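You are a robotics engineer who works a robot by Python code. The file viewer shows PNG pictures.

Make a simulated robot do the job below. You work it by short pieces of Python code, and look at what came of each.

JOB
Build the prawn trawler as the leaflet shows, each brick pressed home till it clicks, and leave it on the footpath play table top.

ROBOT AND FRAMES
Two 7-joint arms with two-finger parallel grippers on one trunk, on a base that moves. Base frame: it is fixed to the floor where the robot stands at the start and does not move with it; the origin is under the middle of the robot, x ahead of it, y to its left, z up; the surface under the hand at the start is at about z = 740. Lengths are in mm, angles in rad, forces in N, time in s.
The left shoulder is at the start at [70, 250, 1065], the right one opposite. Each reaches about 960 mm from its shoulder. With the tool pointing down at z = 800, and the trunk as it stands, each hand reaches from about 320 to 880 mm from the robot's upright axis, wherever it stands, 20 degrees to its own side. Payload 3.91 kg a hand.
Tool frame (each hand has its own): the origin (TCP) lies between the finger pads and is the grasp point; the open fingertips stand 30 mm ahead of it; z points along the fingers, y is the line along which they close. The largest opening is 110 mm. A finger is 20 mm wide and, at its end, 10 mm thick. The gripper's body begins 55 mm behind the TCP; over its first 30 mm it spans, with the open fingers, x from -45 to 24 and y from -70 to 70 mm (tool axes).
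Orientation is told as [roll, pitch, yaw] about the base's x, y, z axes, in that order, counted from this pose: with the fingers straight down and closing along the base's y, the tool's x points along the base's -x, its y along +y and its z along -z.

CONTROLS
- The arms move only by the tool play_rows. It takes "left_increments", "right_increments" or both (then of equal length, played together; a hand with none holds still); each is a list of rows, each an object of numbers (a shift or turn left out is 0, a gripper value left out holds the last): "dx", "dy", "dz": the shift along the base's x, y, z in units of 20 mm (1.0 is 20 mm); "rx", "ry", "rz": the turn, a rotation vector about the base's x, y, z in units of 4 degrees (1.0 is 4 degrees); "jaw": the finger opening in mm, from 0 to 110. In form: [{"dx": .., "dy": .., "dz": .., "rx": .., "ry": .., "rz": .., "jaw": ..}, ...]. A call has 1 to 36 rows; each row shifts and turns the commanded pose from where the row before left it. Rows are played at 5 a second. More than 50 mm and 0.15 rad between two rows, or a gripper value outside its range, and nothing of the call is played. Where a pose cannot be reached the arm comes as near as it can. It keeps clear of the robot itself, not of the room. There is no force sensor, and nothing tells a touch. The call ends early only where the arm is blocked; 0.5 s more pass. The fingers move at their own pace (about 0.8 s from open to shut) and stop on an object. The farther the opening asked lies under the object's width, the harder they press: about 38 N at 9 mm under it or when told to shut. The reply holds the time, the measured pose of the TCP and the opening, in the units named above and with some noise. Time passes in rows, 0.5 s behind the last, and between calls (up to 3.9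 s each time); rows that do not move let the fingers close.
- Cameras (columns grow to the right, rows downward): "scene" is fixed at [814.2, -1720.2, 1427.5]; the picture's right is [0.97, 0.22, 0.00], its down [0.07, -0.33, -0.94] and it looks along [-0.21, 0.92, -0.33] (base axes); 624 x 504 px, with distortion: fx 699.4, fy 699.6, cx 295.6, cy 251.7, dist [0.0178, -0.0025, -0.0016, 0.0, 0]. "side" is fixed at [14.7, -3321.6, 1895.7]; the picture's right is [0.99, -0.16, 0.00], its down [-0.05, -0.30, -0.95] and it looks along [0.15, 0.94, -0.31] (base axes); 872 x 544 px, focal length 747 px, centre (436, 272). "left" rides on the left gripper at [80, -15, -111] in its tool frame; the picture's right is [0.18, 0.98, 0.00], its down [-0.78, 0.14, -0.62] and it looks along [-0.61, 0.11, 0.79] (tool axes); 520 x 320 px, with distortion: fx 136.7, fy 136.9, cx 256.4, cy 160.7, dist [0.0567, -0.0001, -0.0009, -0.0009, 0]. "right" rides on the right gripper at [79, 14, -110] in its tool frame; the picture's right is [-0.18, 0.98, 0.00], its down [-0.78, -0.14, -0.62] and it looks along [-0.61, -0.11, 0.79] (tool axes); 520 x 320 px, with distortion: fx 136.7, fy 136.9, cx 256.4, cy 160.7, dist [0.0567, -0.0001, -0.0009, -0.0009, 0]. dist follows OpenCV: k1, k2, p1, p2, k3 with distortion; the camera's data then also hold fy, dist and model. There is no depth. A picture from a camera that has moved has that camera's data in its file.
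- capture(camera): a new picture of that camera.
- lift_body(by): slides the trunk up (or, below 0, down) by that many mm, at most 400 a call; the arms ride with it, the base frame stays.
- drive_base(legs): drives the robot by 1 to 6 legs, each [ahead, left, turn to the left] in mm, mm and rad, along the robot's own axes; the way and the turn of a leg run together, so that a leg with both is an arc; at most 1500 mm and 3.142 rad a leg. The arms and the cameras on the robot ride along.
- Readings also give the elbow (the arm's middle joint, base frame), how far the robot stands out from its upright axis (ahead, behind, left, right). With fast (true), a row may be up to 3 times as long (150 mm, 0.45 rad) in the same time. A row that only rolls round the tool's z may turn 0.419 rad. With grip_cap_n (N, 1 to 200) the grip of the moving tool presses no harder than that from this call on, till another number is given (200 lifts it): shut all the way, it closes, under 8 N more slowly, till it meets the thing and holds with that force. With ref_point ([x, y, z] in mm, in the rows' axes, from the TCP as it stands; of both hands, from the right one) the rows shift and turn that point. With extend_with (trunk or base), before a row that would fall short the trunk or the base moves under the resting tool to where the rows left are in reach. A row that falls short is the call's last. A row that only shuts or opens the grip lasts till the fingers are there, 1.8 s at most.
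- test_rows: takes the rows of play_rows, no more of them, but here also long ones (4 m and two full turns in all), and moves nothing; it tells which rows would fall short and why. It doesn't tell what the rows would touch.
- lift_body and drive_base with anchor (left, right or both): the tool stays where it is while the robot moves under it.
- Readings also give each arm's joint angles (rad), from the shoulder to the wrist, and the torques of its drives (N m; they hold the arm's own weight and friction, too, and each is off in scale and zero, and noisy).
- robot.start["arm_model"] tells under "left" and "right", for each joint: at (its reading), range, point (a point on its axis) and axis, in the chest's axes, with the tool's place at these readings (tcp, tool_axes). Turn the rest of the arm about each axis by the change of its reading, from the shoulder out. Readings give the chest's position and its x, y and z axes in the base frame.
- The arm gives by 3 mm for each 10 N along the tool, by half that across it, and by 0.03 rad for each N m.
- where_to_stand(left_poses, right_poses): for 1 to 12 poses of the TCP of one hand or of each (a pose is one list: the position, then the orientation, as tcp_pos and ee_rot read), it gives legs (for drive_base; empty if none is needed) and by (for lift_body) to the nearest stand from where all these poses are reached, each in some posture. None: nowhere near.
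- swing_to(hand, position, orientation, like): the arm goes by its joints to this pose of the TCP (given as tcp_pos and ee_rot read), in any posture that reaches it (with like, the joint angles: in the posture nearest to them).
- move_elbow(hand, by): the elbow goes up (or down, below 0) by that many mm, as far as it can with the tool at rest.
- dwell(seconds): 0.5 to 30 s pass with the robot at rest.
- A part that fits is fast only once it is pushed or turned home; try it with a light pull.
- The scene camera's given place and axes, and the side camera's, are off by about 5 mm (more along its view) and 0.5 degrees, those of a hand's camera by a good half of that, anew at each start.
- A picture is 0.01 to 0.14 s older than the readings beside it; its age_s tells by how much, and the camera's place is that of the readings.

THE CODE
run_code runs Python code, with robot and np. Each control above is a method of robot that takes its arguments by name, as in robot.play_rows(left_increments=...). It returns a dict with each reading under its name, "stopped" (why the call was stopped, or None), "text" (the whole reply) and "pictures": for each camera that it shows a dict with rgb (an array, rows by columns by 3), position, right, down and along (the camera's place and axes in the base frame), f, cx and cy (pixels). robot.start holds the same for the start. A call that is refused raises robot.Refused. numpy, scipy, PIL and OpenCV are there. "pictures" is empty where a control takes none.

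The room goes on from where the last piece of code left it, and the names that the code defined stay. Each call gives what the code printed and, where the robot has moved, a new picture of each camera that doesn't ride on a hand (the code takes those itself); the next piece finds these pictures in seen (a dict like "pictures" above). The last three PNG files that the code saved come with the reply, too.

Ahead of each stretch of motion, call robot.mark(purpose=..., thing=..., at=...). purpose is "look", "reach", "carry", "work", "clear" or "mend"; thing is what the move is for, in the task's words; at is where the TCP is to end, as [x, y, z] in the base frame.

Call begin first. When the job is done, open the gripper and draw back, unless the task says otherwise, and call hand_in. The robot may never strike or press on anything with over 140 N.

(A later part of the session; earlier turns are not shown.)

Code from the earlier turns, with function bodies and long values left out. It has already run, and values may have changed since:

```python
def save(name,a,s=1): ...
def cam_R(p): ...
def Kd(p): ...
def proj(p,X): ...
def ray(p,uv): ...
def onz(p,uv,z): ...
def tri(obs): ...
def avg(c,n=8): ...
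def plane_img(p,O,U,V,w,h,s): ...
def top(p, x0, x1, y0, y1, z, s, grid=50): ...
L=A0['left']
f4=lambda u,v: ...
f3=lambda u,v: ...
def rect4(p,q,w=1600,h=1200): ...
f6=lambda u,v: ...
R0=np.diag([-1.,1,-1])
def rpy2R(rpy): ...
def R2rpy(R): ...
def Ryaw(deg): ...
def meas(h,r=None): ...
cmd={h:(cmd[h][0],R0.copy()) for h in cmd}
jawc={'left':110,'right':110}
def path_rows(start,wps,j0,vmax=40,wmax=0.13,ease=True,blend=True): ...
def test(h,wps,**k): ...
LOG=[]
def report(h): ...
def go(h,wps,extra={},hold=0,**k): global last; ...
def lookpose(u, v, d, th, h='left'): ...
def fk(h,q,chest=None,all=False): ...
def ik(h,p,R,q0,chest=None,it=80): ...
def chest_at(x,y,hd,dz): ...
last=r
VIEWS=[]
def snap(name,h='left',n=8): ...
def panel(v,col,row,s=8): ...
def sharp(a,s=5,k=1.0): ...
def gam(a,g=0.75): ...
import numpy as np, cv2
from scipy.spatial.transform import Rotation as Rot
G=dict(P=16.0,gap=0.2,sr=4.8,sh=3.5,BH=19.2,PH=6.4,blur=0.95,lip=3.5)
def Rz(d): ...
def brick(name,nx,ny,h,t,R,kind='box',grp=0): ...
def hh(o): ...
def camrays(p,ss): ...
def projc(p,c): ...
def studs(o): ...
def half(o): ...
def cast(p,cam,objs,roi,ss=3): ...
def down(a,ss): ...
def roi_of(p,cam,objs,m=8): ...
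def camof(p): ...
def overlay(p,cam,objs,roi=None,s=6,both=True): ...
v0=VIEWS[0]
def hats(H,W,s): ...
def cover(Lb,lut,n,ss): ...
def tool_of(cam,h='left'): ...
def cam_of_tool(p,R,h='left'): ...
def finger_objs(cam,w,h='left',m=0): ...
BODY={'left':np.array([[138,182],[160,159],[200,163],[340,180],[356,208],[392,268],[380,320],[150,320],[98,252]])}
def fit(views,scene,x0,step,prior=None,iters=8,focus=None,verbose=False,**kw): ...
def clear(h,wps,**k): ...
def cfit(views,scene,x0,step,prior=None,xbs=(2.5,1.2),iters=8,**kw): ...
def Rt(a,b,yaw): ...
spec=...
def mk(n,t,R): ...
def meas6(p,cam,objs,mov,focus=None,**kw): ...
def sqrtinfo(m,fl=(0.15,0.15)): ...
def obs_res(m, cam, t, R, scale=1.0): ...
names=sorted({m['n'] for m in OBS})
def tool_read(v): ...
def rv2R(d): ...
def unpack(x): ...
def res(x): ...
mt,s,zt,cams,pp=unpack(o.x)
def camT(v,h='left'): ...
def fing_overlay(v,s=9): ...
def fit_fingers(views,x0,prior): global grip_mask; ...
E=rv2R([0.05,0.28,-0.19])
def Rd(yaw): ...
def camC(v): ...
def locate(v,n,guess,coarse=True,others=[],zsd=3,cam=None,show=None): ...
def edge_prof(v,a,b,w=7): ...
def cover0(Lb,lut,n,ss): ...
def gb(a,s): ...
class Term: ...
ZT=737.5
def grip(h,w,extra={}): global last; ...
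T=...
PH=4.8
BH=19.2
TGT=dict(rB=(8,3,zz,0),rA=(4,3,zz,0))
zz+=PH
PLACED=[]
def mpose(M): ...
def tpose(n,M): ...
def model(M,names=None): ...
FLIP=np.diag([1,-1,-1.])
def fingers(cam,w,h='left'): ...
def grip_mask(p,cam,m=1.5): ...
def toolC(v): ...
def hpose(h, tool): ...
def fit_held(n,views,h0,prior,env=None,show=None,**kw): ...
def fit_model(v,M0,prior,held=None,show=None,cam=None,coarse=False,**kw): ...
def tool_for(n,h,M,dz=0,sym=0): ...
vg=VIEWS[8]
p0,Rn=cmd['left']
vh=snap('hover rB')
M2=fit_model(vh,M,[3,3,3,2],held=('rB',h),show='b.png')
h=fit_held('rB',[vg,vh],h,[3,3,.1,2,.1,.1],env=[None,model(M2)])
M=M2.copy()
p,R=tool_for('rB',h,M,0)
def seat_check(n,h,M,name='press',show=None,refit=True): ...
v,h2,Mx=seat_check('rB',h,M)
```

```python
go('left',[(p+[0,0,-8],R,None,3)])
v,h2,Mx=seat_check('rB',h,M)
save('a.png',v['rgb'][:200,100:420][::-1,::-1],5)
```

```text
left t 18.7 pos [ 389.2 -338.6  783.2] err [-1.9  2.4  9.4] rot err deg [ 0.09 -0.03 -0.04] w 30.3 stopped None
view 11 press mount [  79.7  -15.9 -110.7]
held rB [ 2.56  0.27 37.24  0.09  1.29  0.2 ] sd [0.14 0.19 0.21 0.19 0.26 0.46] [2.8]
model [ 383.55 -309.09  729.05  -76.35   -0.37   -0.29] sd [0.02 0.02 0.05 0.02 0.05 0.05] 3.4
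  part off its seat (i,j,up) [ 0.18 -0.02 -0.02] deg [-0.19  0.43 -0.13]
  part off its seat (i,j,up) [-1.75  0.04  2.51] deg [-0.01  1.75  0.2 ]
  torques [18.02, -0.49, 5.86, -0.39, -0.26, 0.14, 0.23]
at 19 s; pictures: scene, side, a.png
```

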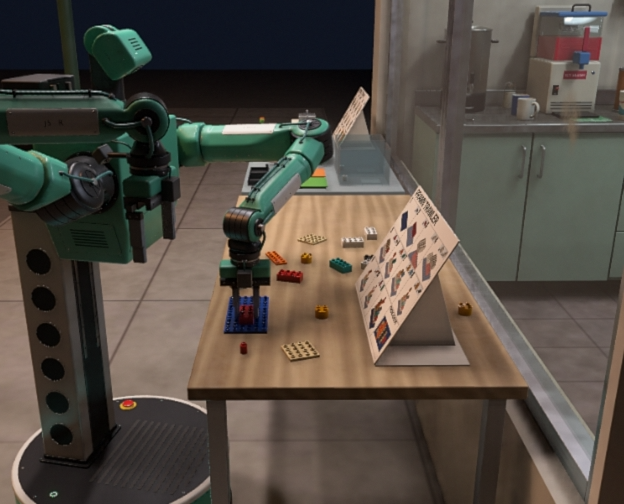

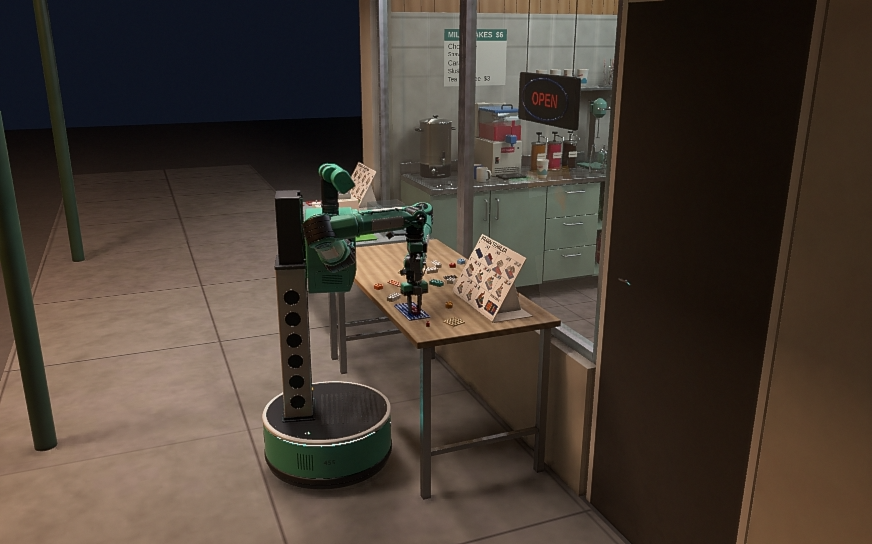

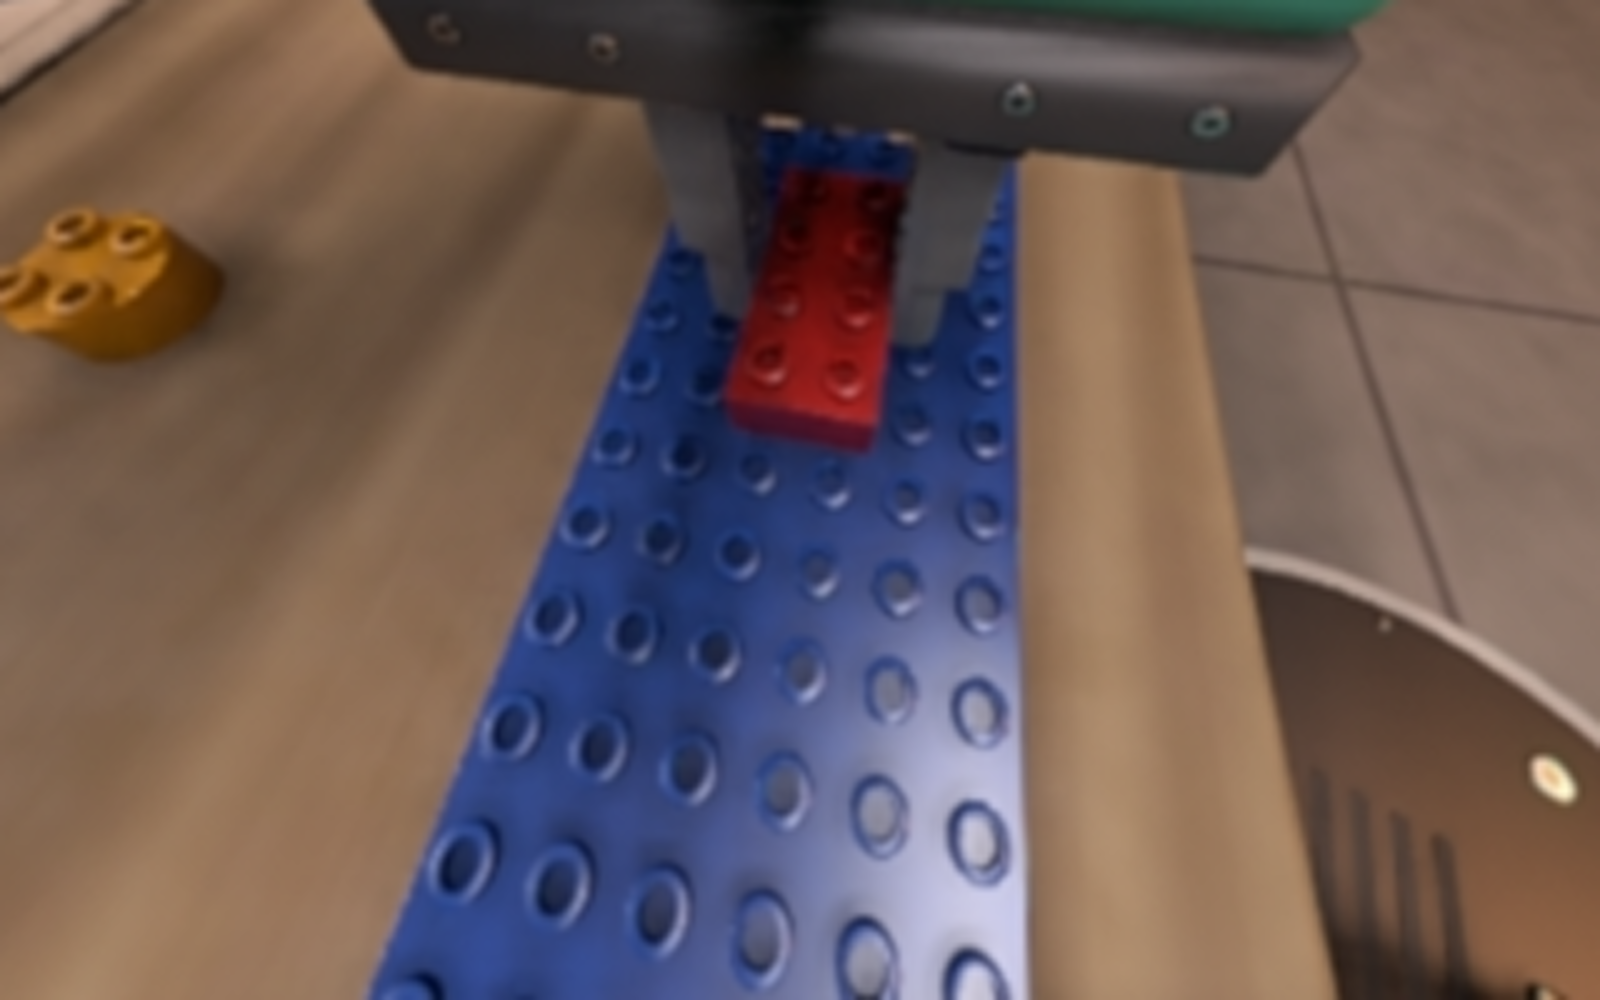

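```python
def rel(n,h,v,Mx):
    t,R=hpose(h,toolC(v)); tt,RR=tpose(n,Mx); Rm=mpose(Mx)[1]
    e=np.degrees(Rot.from_matrix(Rm.T@R@RR.T@Rm).as_rotvec()); e[2]=(e[2]+45)%90-45
    d=Rm.T@(t-tt); print('  part off its seat (i,j,up)',d.round(2),'deg',e.round(2)); return d,e
def seat_check(n,h,M,name='press',show=None,refit=True,z0=None):
    v=snap(name); st=v['state']
    if z0 is None: z0=M[2]-(st['left_tcp_pos'][2]-v['cmd'][0][2]+0.5)
    Mx=fit_model(v,np.r_[M[:2],z0,M[3],0,0],[3,3,8,2,2,2],held=(n,h),show=show,coarse=True)
    rel(n,h,v,Mx); h2=h
    if refit:
        h2=fit_held(n,[v],h,[2,.3,2,1,1,.2],env=[model(Mx)]); rel(n,h2,v,Mx)
    print('  torques',st['left_joint torques'])
    return v,h2,Mx
robot.mark(purpose='work',thing='red 2x4 brick',at=(p+[0,0,3]).round().tolist())
go('left',[(p+[0,0,3.5],R,None,5)])
v,h2,Mx=seat_check('rB',h,M,'pull',z0=M[2]+2)
save('a.png',v['rgb'][:200,100:420][::-1,::-1],5)
S3=avg('scene',8); save('b.png',cv2.resize(S3['rgb'][285:370,215:335],None,fx=10,fy=10,interpolation=cv2.INTER_LANCZOS4))
```

```text
left t 19.9 pos [ 389.7 -338.1  784.6] err [-1.4  2.9 -0.7] rot err deg [ 0.04 -0.04 -0.04] w 30.3 stopped None
view 12 pull mount [  81.   -15.9 -112. ]
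model [ 383.49 -309.19  740.36  -76.37   -0.23   -0.74] sd [0.02 0.02 0.06 0.02 0.05 0.05] 3.5
  part off its seat (i,j,up) [0.09 0.11 0.18] deg [-0.66  0.4  -0.11]
held rB [ 0.39  0.3  39.79 -0.12 -0.74  0.09] sd [0.14 0.1  0.22 0.17 0.26 0.18] [2.5]
  part off its seat (i,j,up) [0.31 0.2  0.14] deg [-0.59 -0.31  0.01]
  torques [26.46, 1.43, 15.37, -0.15, 0.19, -0.2, 0.09]
at 20 s; pictures: scene, side, a.png, b.png
```

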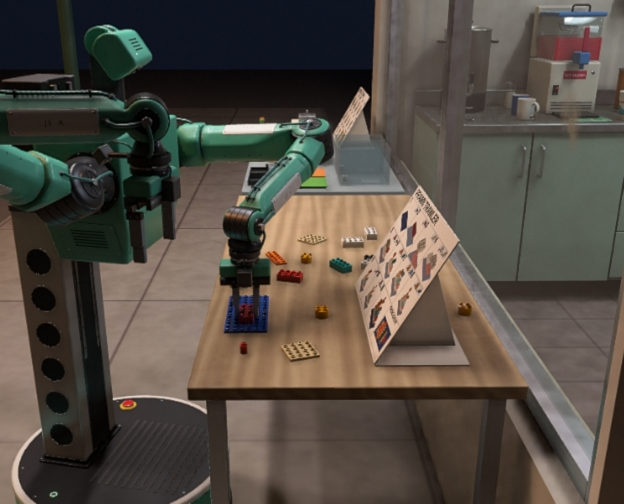

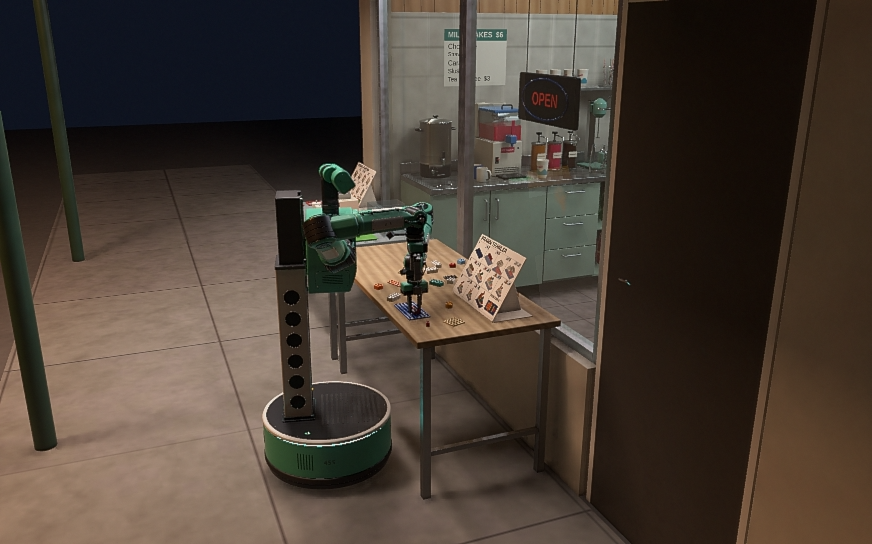

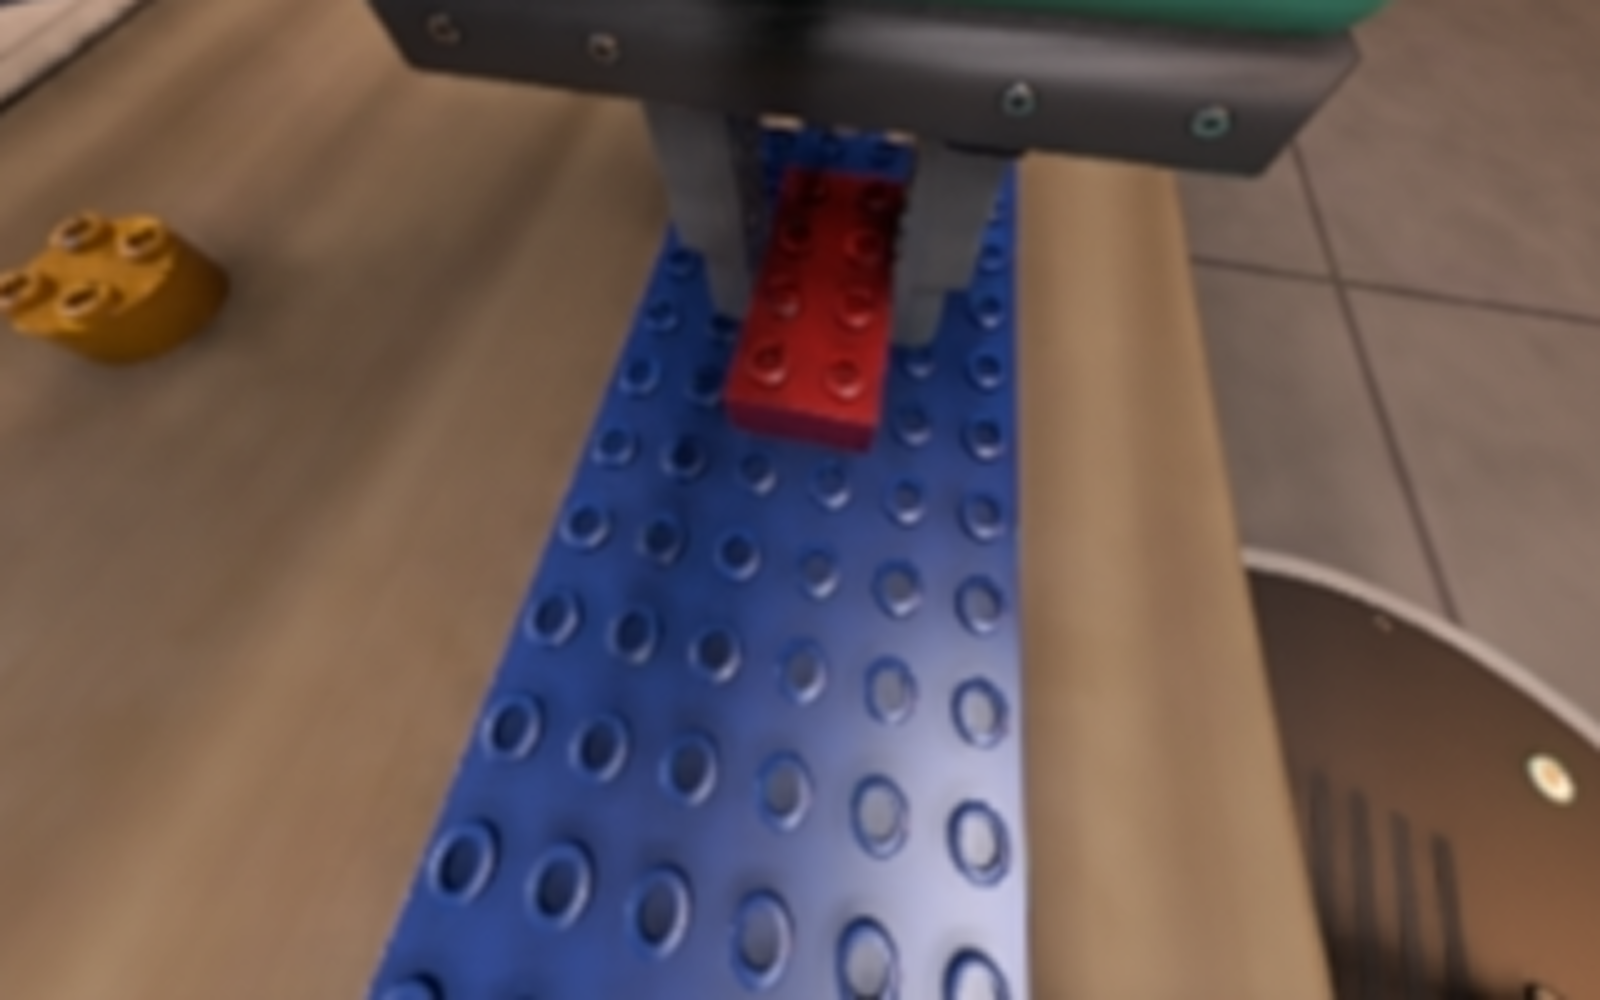

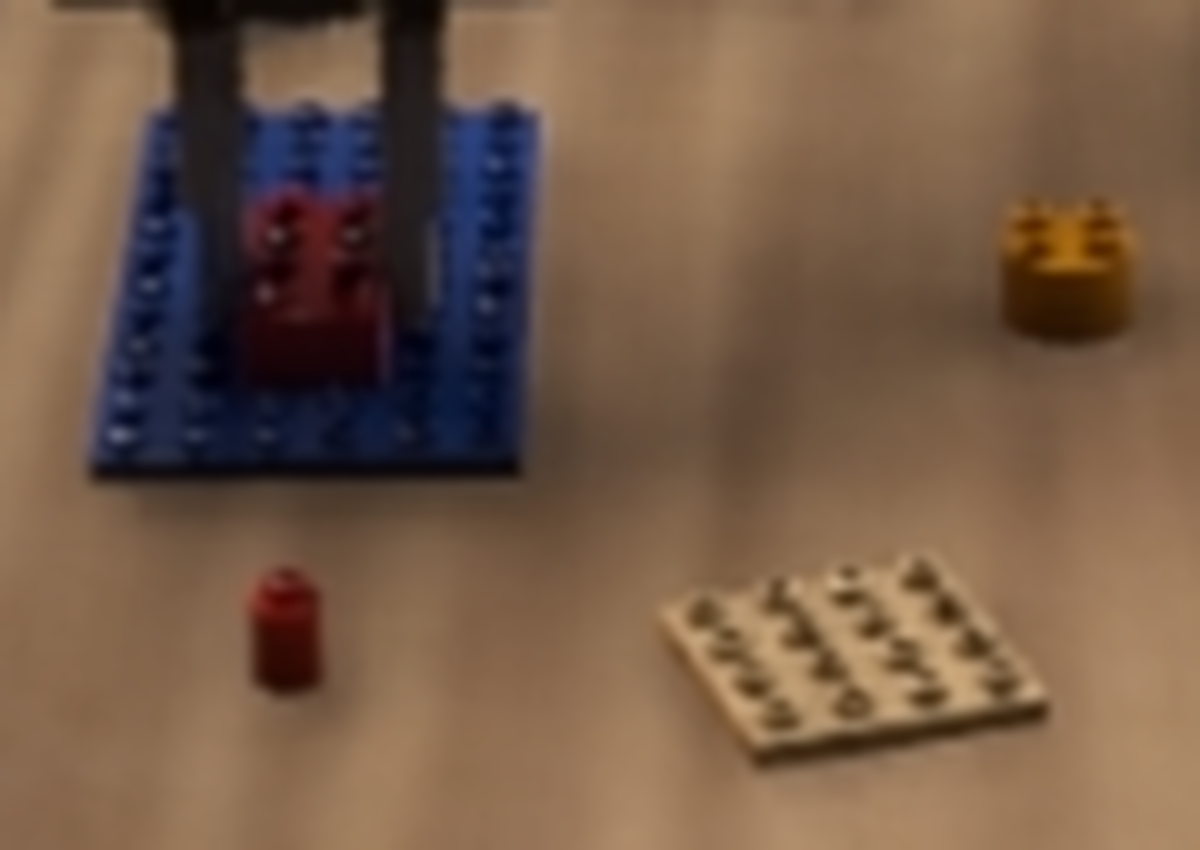

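```python
def seq(h,items,extra={}):
    global last
    rows=[];cur=cmd[h];j=jawc[h]
    for it in items:
        if it[0]=='jaw': rows.append({'jaw':float(it[1])}); j=it[1]
        elif it[0]=='hold': rows+=[{'dx':0.0}]*it[1]
        else:
            rr,poses,j=path_rows(cur,it[1],j,**(it[2] if len(it)>2 else {})); rows+=rr; cur=poses[-1]
    assert len(rows)<=36,len(rows)
    t=robot.test_rows(**{h+'_increments':rows})
    if 'would fall short' in t['text'] and not extra.get('extend_with'): print(t['text']); raise RuntimeError('short')
    r=robot.play_rows(**{h+'_increments':rows},**extra)
    last=r; cmd[h]=cur; jawc[h]=j
    LOG.append((h,cmd[h],{k:v for k,v in r.items() if k!='pictures'})); report(h)
    if r['stopped']: print(r['text']); raise RuntimeError('stopped')
    return r
Wd={}
for n,w in zip(names,pp):
    if n in('plate','rB'): continue
    v=v0 if n!='wC' else L
    cam=camC(v); sc=lambda x,k:(cam,[mk(n,x[:3],Rz(x[3]))])
    x,sd,T=cfit([v],sc,[w[0]+2,w[1]-1,ZT,w[2]],[.7,.7,.7,1.5],prior=[10,10,.3,15],iters=5,xbs=(1.5,)); Wd[n]=x; print(n,x.round(1),round(T[0].rms,1))
Wd.update(wD=np.array([322,-137,ZT,49.]),g1=np.array([646,-1,ZT,0.]),lb=np.array([725,362,ZT,25.]),o22=np.array([265,25,ZT,0.]))
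up=lambda z:np.array([0,0,z])
def release(n,p,R,w,lift,name):
    robot.mark(purpose='clear',thing=name,at=(p+up(lift)).round().tolist())
    seq('left',[('path',[(p+up(-0.3),R,None,4)]),('hold',1),('jaw',w),('path',[(p+up(lift),R,None,22)])])
    PLACED.append(n)
def approach(n,yaw,w,name,zt=None,via=[],off=(0,0),extra={},tip=9.5):
    x=Wd[n]; top_=ZT+G[spec[n][2]]+4.6; pp_=np.array([x[0]+off[0],x[1]+off[1],top_+14+30])
    p0,Rn=cmd['left']; zt=max(zt or 0,pp_[2]+8)
    wps=list(via)+[(np.r_[pp_[:2]*0.9+0.1*(via[-1][0] if via else p0)[:2],zt],Rd(yaw),w,42),(pp_,Rd(yaw),None,25)]
    clear('left',wps)
    robot.mark(purpose='reach',thing=name,at=[round(pp_[0]),round(pp_[1]),round(ZT+tip+30)])
    seq('left',[('path',wps)],extra)
    v=snap('pre '+n); Wd[n]=locate(v,n,np.r_[x[:2],ZT,x[3]],zsd=3,show='b.png'); save('a.png',v['rgb'][:200,100:420][::-1,::-1],4)
    return v
release('rB',p,R,50,32,'red 2x4 brick')
v=approach('rA',Wd['rA'][3],50,'red 2x4 brick')
```

```text
blk [628.3 132.7 737.5  10.9] 3.4
op [354.1  74.6 737.5 -56.1] 2.7
r1 [ 426.8 -483.1  737.2   -7. ] 2.2
rA [428.4 -70.3 737.6  -3.5] 2.9
tanA [421.  258.4 737.9  61.9] 4.1
tanB [ 541.7 -458.9  737.8  -58.3] 3.3
teal [544.8  36.4 737.3 -46.6] 3.3
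w22 [619.3  56.4 737.5  59.2] 3.5
wA [589.8 333.3 737.8 105.3] 4.7
wB [548.2 235.4 737.3  17.3] 5.2
wC [721.7  34.4 737.4  61.9] 4.5
yA [442.4  70.4 737.2  -9.9] 2.5
yB [ 551.6 -274.1  737.7   10.1] 2.8
left t 21.5 pos [ 389.6 -338.9  812.6] err [-1.5  2.1 -1.2] rot err deg [ 0.09 -0.03 -0.04] w 50.5 stopped None
leaflet clearance 150 lowest z 775 rows 12
left t 24.3 pos [426.9 -68.8 804.6] err [-1.5  1.5 -0.7] rot err deg [-0.03 -0.17 -0.08] w 50.5 stopped None
view 13 pre rA mount [  79.9  -13.2 -110.9]
rA [430.66 -70.93 736.36  -3.53] sd [0.12 0.07 0.23 0.14] rms 3.1
at 24 s; pictures: scene, side, b.png, a.png
```

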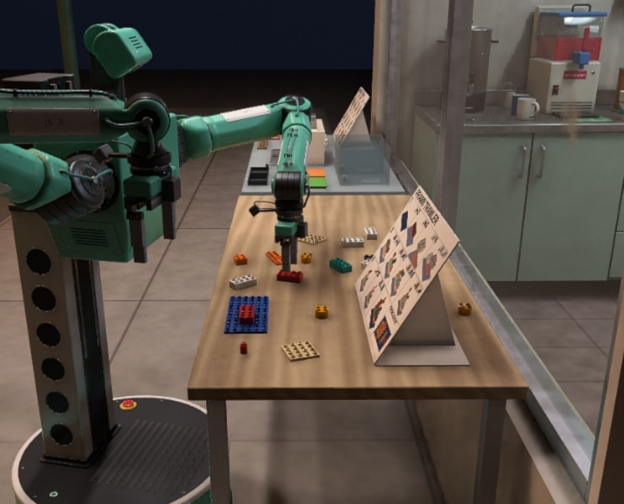

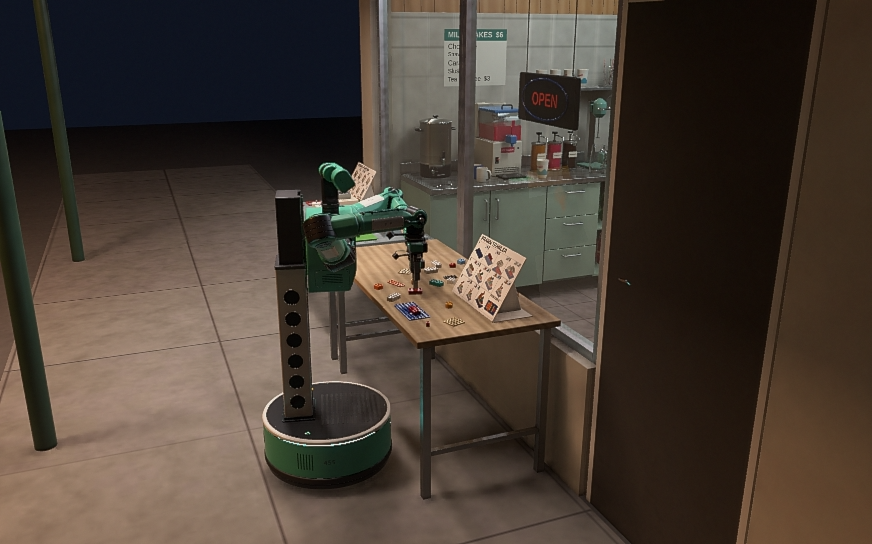

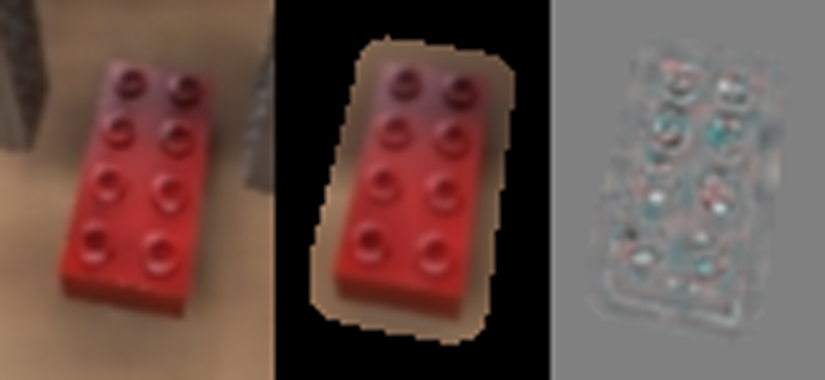

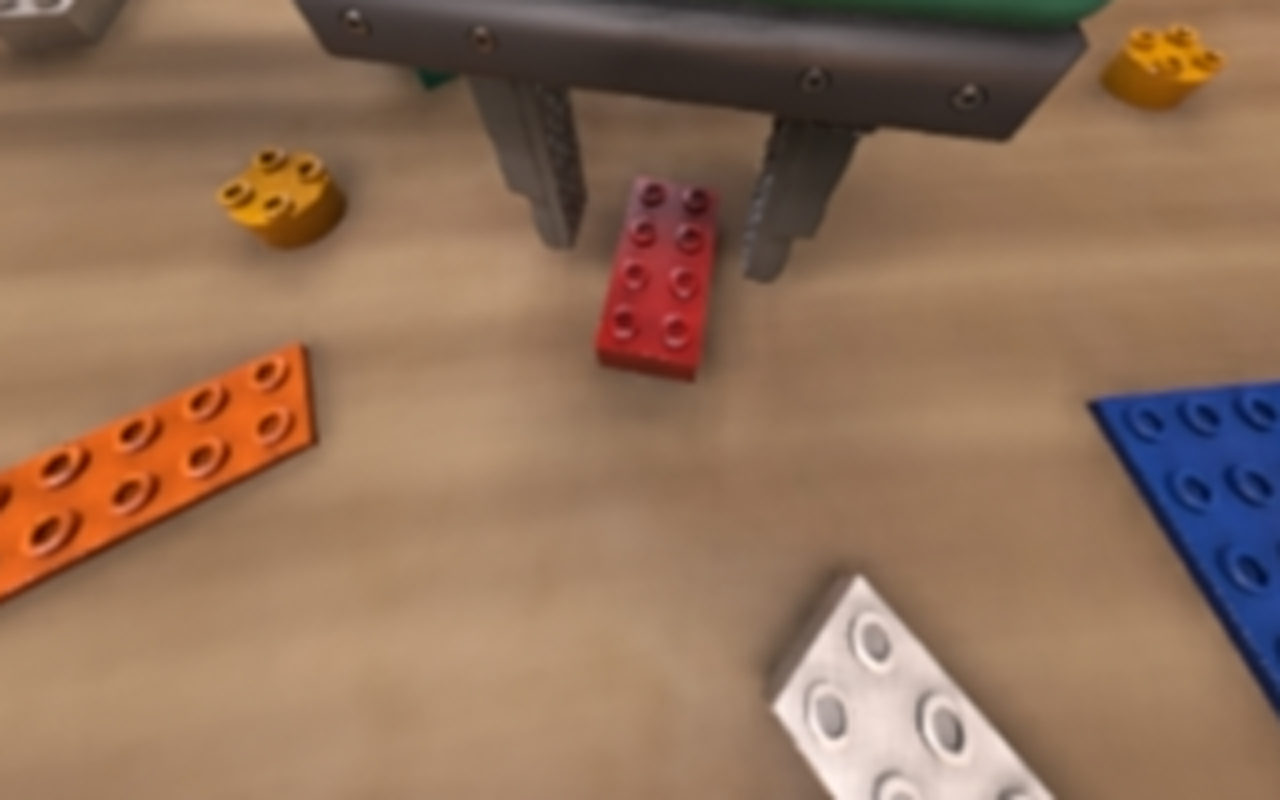

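```python
def grasp(n,yaw,wclose,name,tip=9.5,hy=0,offx=0,show='c.png',ysd=2,extra={},cam_fix=None):
    x=Wd[n]; v=VIEWS[-1]
    # slide along the line of sight to the table height
    C=camC(v)[0]; tp=np.r_[x[:2],x[2]+G[spec[n][2]]]; tp=C+(tp-C)*(ZT+G[spec[n][2]]-C[2])/(tp[2]-C[2])
    R=Rd(yaw); pg=np.r_[tp[:2],ZT+tip+30]-(E@R)@[offx+0.3,0.2,0]
    robot.mark(purpose='reach',thing=name,at=pg.round().tolist())
    seq('left',[('path',[(pg+up(14),R,None,18),(pg,R,None,12)]),('hold',1),('jaw',wclose)],extra)
    vg=snap('grip '+n)
    h=fit_held(n,[vg],[offx+0.3,0.2,30+tip,hy,0,0],[3,1,.1,ysd,.1,.1],show=show)
    return vg,h
def carry(n,h,M,name,sym=0,off=(0,0),hov=9,zc=None,via=[],extra={},lift=None):
    p,R=tool_for(n,h,M,0,sym); Rm=mpose(M)[1]; ph=p+Rm@[off[0],off[1],hov]
    p0,Rn=cmd['left']; zc=zc or max(p0[2]+36,p[2]+34)
    robot.mark(purpose='carry',thing=name,at=p.round().tolist())
    wps=[(p0+up(lift or 32),Rn,None,24)]+list(via)+[(np.r_[ph[:2]+Rm[:2,:2]@np.array(off)*1.5,zc],R,None,42),(ph,R,None,14)]
    clear('left',wps)
    seq('left',[('path',wps)],extra)
    vh=snap('hover '+n); save('a.png',vh['rgb'][:200,100:420][::-1,::-1],4)
    M2=fit_model(vh,M[:4],[3,3,3,2],held=(n,h),show='b.png',coarse=True)
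    return vh,M2
vg,h=grasp('rA',Wd['rA'][3],18,'red 2x4 brick')
vh,M2=carry('rA',h,M,'red 2x4 brick',off=(-2,0))
h=fit_held('rA',[vg,vh],h,[3,3,.1,2,.1,.1],env=[None,model(M2)]); rel('rA',h,vh,M2)
```

```text
left t 25.8 pos [427.3 -69.5 775.6] err [-3.1  1.7 -1.4] rot err deg [ 0.09 -0.01 -0.04] w 30.6 stopped None
view 14 grip rA mount [  79.7  -14.  -112.1]
held rA [-0.73  0.06 39.47 -0.18 -0.05  0.01] sd [0.09 0.07 0.09 0.14 0.09 0.1 ] [3.9]
leaflet clearance 147 lowest z 760 rows 14
left t 28.9 pos [ 374.4 -273.5  790.3] err [-1.1  2.  -0.2] rot err deg [-0.29  0.25  0.14] w 30.6 stopped None
view 15 hover rA mount [  79.6  -15.4 -111.6]
model [ 383.39 -308.84  738.27  -76.43] sd [0.05 0.04 0.09 0.03] 3.2
held rA [-0.64  0.07 39.37 -0.19 -0.12 -0.02] sd [0.07 0.06 0.09 0.11 0.09 0.1 ] [4.0, 2.8]
  part off its seat (i,j,up) [-1.67  0.18  8.09] deg [-0.02 -0.07 -0.07]
at 29 s; pictures: scene, side, c.png, a.png, b.png
```

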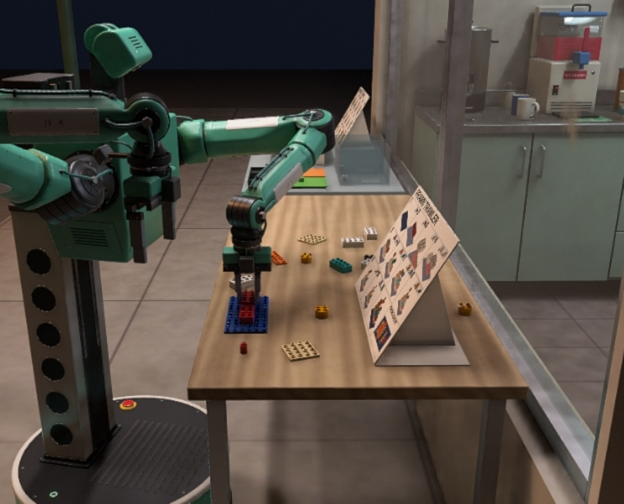

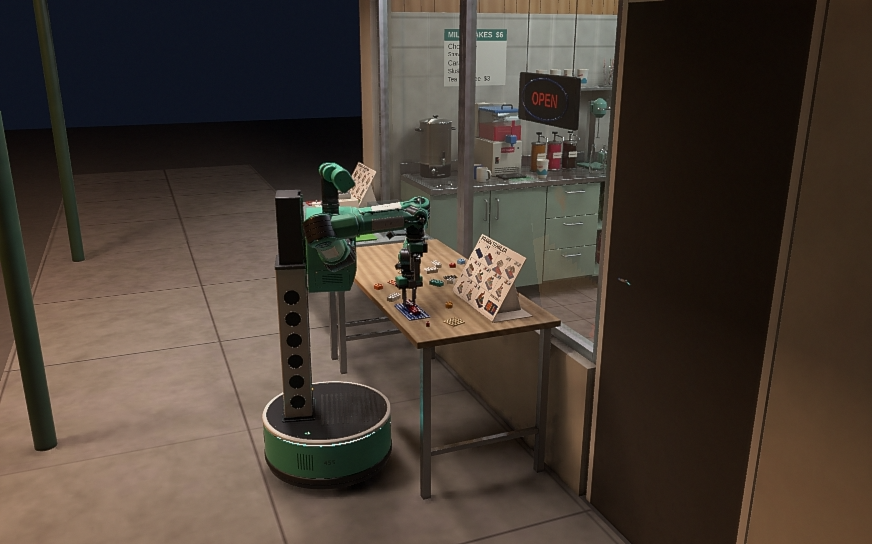

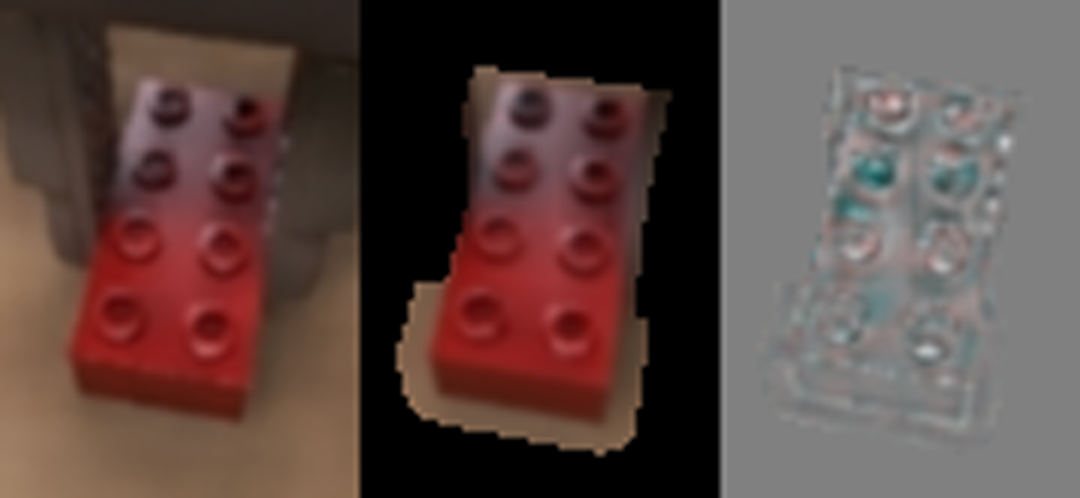

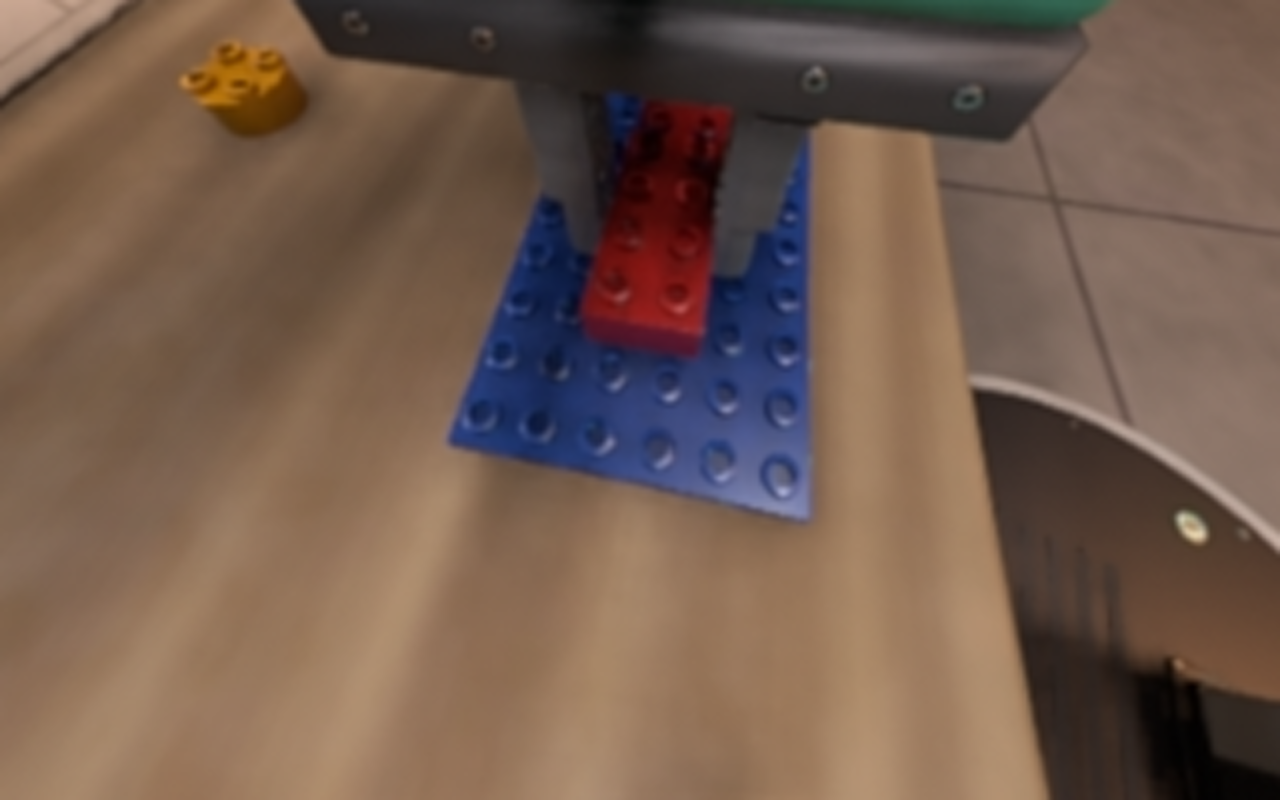

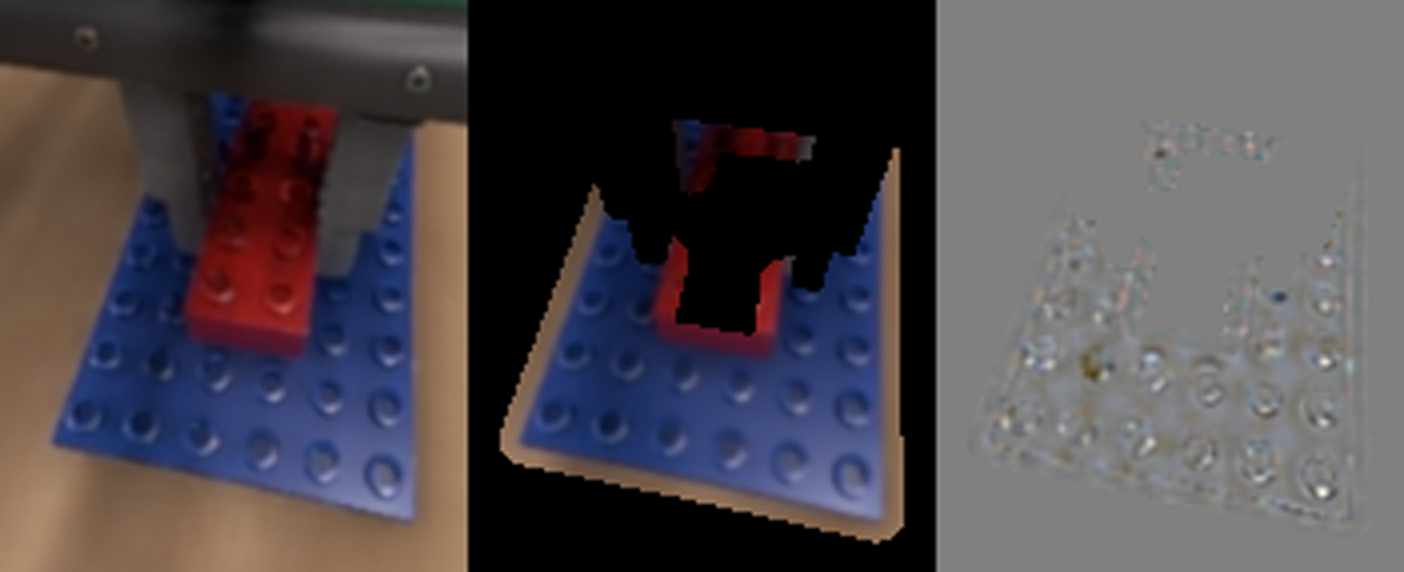

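```python
def press(n,h,M,name,sym=0,depth=9,off=(0,0),refit=True):
    p,R=tool_for(n,h,M,0,sym); p=p+mpose(M)[1]@[off[0],off[1],0]
    robot.mark(purpose='work',thing=name,at=p.round().tolist())
    seq('left',[('path',[(p+up(6.5),R,None,2.5),(p+up(-depth),R,None,3.5)])])
    v,h2,Mx=seat_check(n,h,M,'press '+n,refit=refit); save('a.png',v['rgb'][:200,100:420][::-1,::-1],4)
    print('  force about %.0f N'%((M[2]-Mx[2])/0.3))
    return p,R,h2,Mx
def pull(n,h,M,p,R,name,dz=3.5):
    robot.mark(purpose='work',thing=name,at=(p+up(dz)).round().tolist())
    seq('left',[('path',[(p+up(dz),R,None,6)])])
    v,h2,Mx=seat_check(n,h,M,'pull '+n,z0=M[2]+dz*0.55,refit=False); save('b.png',v['rgb'][:200,100:420][::-1,::-1],4)
    print('  model lifted by %.1f'%(Mx[2]-M[2])); return Mx
M=M2.copy()
p,R,h2,Mx=press('rA',h,M,'red 2x4 brick')
```

```text
left t 30.4 pos [ 374.5 -275.2  785.5] err [-1.2  2.  12.1] rot err deg [-0.22  0.17  0.07] w 30.6 stopped None
view 16 press rA mount [  80.2  -14.6 -112.1]
model [ 382.86 -308.97  724.97  -76.25    0.44   -0.3 ] sd [0.04 0.04 0.12 0.03 0.08 0.08] 3.0
  part off its seat (i,j,up) [-0.05  0.7   4.1 ] deg [-0.39 -0.36 -0.17]
held rA [-0.15  0.1  37.86 -0.24 -0.61  0.01] sd [0.19 0.1  0.27 0.16 0.33 0.18] [2.5]
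  part off its seat (i,j,up) [-0.55  0.75  5.61] deg [-0.36 -0.85 -0.22]
  torques [11.57, -3.28, 1.87, -0.63, 0.04, 0.18, 0.12]
  force about 44 N
at 30 s; pictures: scene, side, a.png
```

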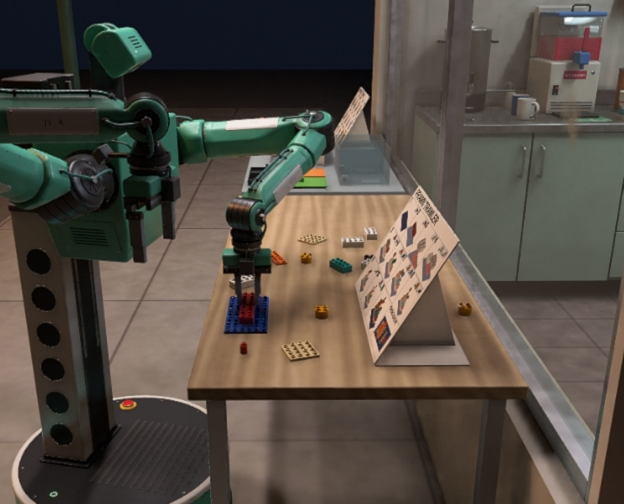

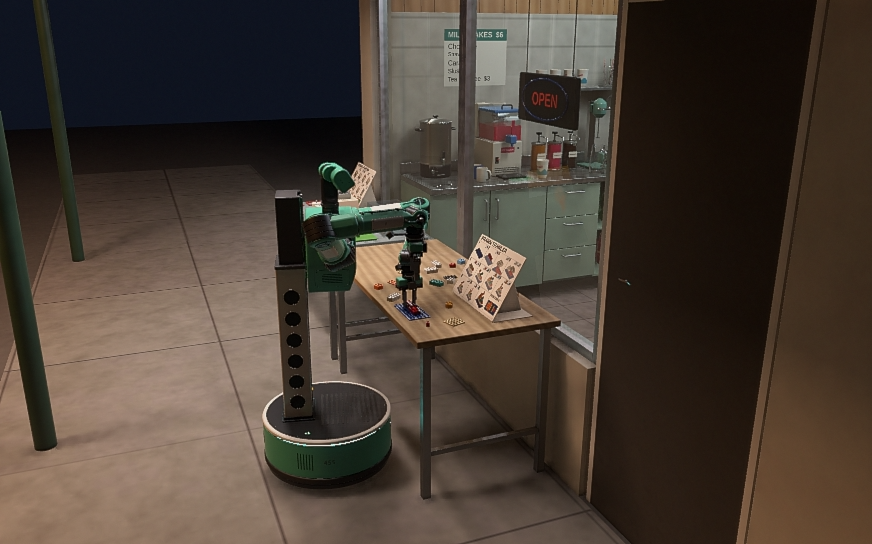

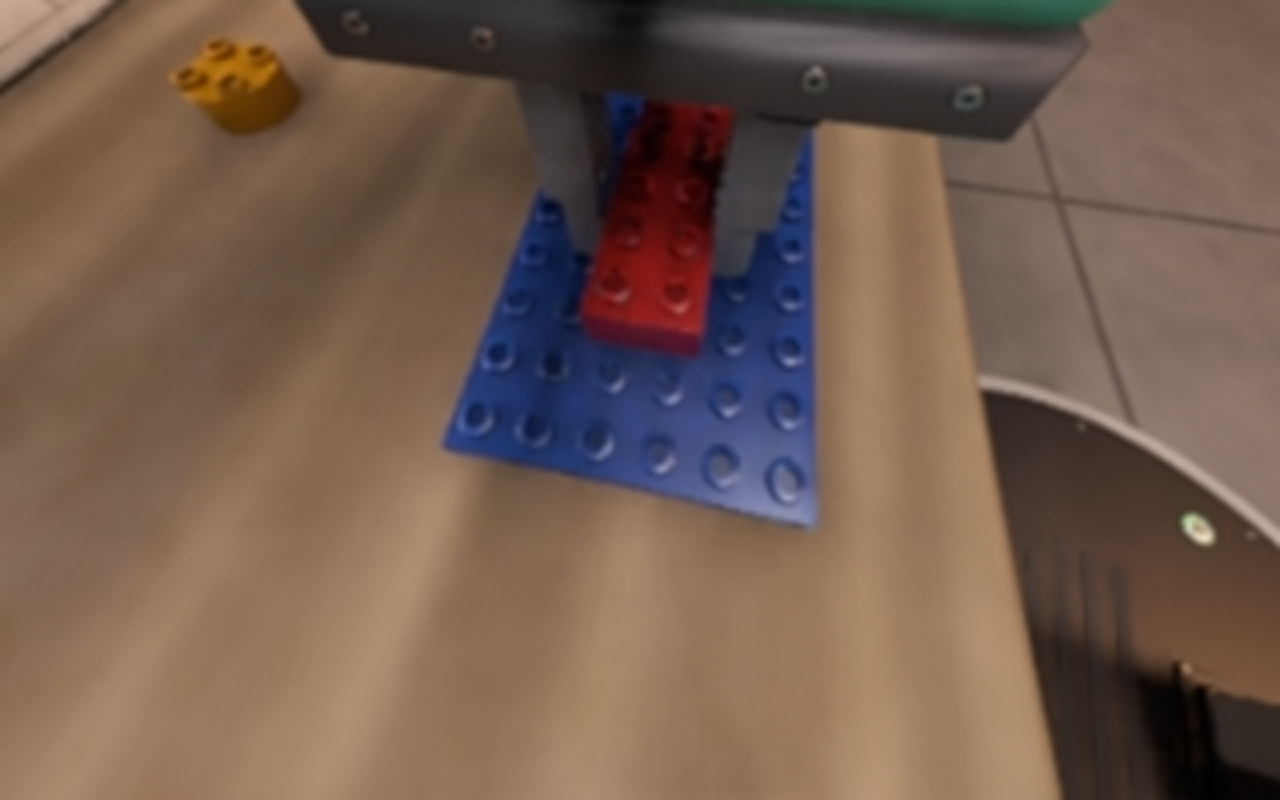

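```python
vp=VIEWS[-1]
for v,z0 in [(vh,738.2),(vp,725.0)]:
    for ch in ['Y','C','YC']:
        Mx=fit_model(v,[383.2,-308.9,z0,-76.35,0.3,0],[3,3,8,2,2,2],held=('rA',h),chans=ch); rel('rA',h,v,Mx)
for v,Mx_ in [(vh,M2),(vp,Mx)]:
    for ch in ['Y','C']:
        fit_held('rA',[v],h,[2,2,.01,1,.01,.01],env=[model(Mx_)],chans=ch)
hB=np.array([0.62,0.22,39.75,-0.25,-0.03,0.02])
def crop(v): return v['f32'][70:170,215:300][::-1,::-1]
save('a.png',np.hstack([np.clip(crop(VIEWS[i])*1.4,0,255).astype(np.uint8) for i in (9,11,15,16)]),5)
save('b.png',np.clip(128+3*(vp['f32']-vh['f32'])[50:180,200:320][::-1,::-1],0,255).astype(np.uint8),7)
```

```text
model [ 383.53 -308.81  737.85  -76.3     0.2    -0.45] sd [0.06 0.06 0.18 0.04 0.12 0.11] 3.1
  part off its seat (i,j,up) [-1.69  0.22  8.46] deg [-0.51 -0.16 -0.19]
model [ 383.3  -309.02  737.57  -76.47    0.45   -0.61] sd [0.08 0.09 0.24 0.06 0.16 0.16] 0.7
  part off its seat (i,j,up) [-1.9   0.44  8.62] deg [-0.72 -0.36 -0.03]
model [ 383.41 -308.9   737.69  -76.39    0.34   -0.43] sd [0.05 0.04 0.13 0.03 0.08 0.08] 3.1
  part off its seat (i,j,up) [-1.79  0.31  8.53] deg [-0.52 -0.3  -0.1 ]
model [ 382.94 -308.95  725.93  -76.24   -0.37   -0.29] sd [0.06 0.05 0.17 0.04 0.11 0.1 ] 3.0
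  part off its seat (i,j,up) [0.06 0.59 3.58] deg [-0.19  0.43 -0.19]
model [ 382.88 -309.15  724.84  -76.3     0.58   -0.07] sd [0.07 0.08 0.19 0.05 0.12 0.13] 0.6
  part off its seat (i,j,up) [-0.27  0.67  4.12] deg [-0.2  -0.54 -0.13]
model [ 382.85 -308.96  725.03  -76.29    0.4    -0.22] sd [0.04 0.04 0.13 0.03 0.08 0.08] 3.0
  part off its seat (i,j,up) [-0.04  0.68  4.05] deg [-0.31 -0.33 -0.14]
held rA [-0.47 -0.01 39.37 -0.23 -0.12 -0.02] sd [0.11 0.13 0.01 0.29 0.01 0.01] [2.9]
held rA [-0.57  0.29 39.37  0.05 -0.12 -0.02] sd [0.09 0.12 0.01 0.24 0.01 0.01] [0.9]
held rA [-0.58 -0.01 39.37 -0.31 -0.12 -0.02] sd [0.09 0.11 0.01 0.23 0.01 0.01] [2.5]
held rA [-0.63  0.22 39.37 -0.29 -0.12 -0.02] sd [0.09 0.12 0.01 0.24 0.01 0.01] [1.0]
at 30 s; pictures: a.png, b.png
```

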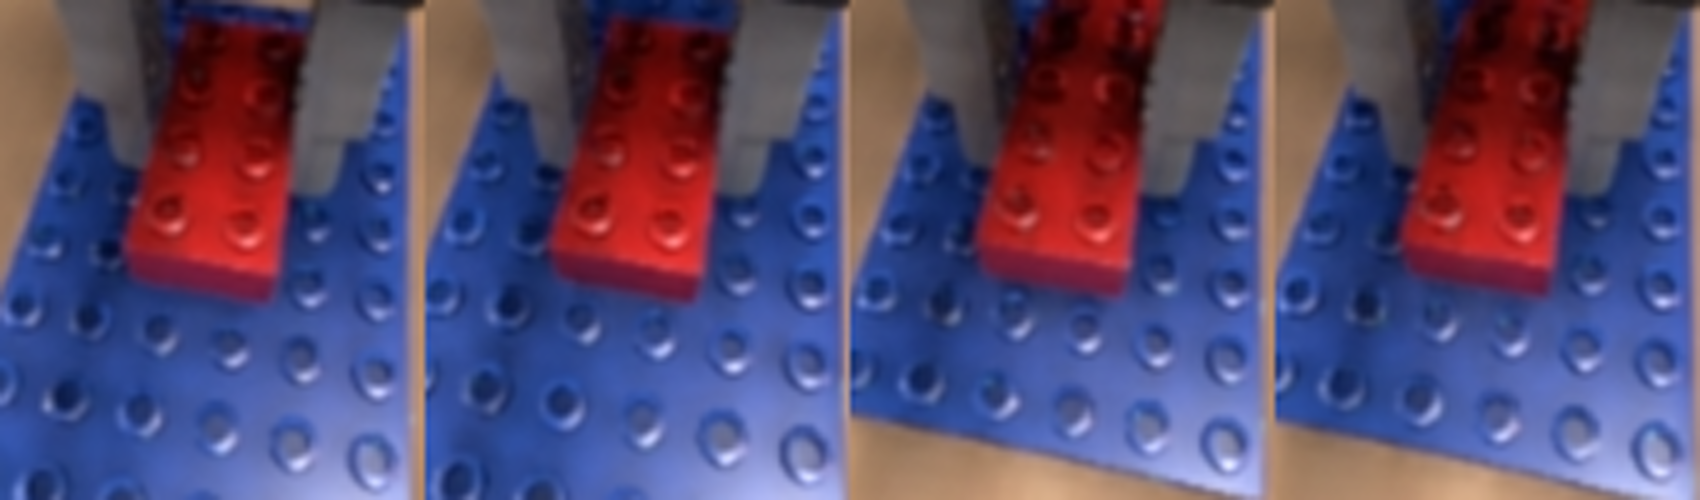

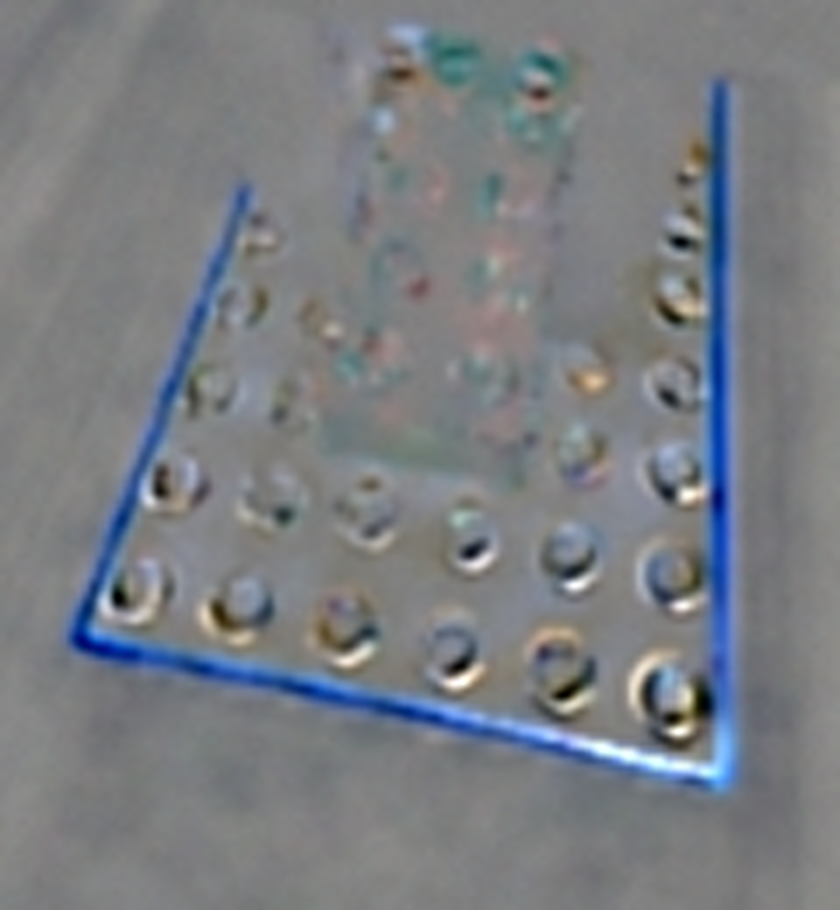

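```python
Rm=mpose(M)[1]
p=p+Rm@[0.05,-0.6,0]
robot.mark(purpose='mend',thing='red 2x4 brick',at=p.round().tolist())
seq('left',[('path',[(cmd['left'][0]*[1,1,0]+[0,0,p[2]+5.0],R,None,7),(p+up(5.0),R,None,0.7),(p+up(1.5),R,None,3)])])
v,h2,Mx=seat_check('rA',h,M,'touch rA',refit=False)
```

```text
left t 31.9 pos [ 373.6 -275.9  785.1] err [-1.5  1.5  1.2] rot err deg [ 0.   -0.01  0.01] w 30.6 stopped None
view 17 touch rA mount [  81.2  -14.5 -111.4]
model [ 382.98 -308.67  735.95  -76.13    0.36   -0.35] sd [0.04 0.04 0.12 0.03 0.08 0.08] 3.0
  part off its seat (i,j,up) [ 0.27 -0.02  3.67] deg [-0.42 -0.27 -0.3 ]
  torques [22.92, -0.9, 12.61, 0.54, 0.28, -0.17, 0.28]
at 32 s; pictures: scene, side
```

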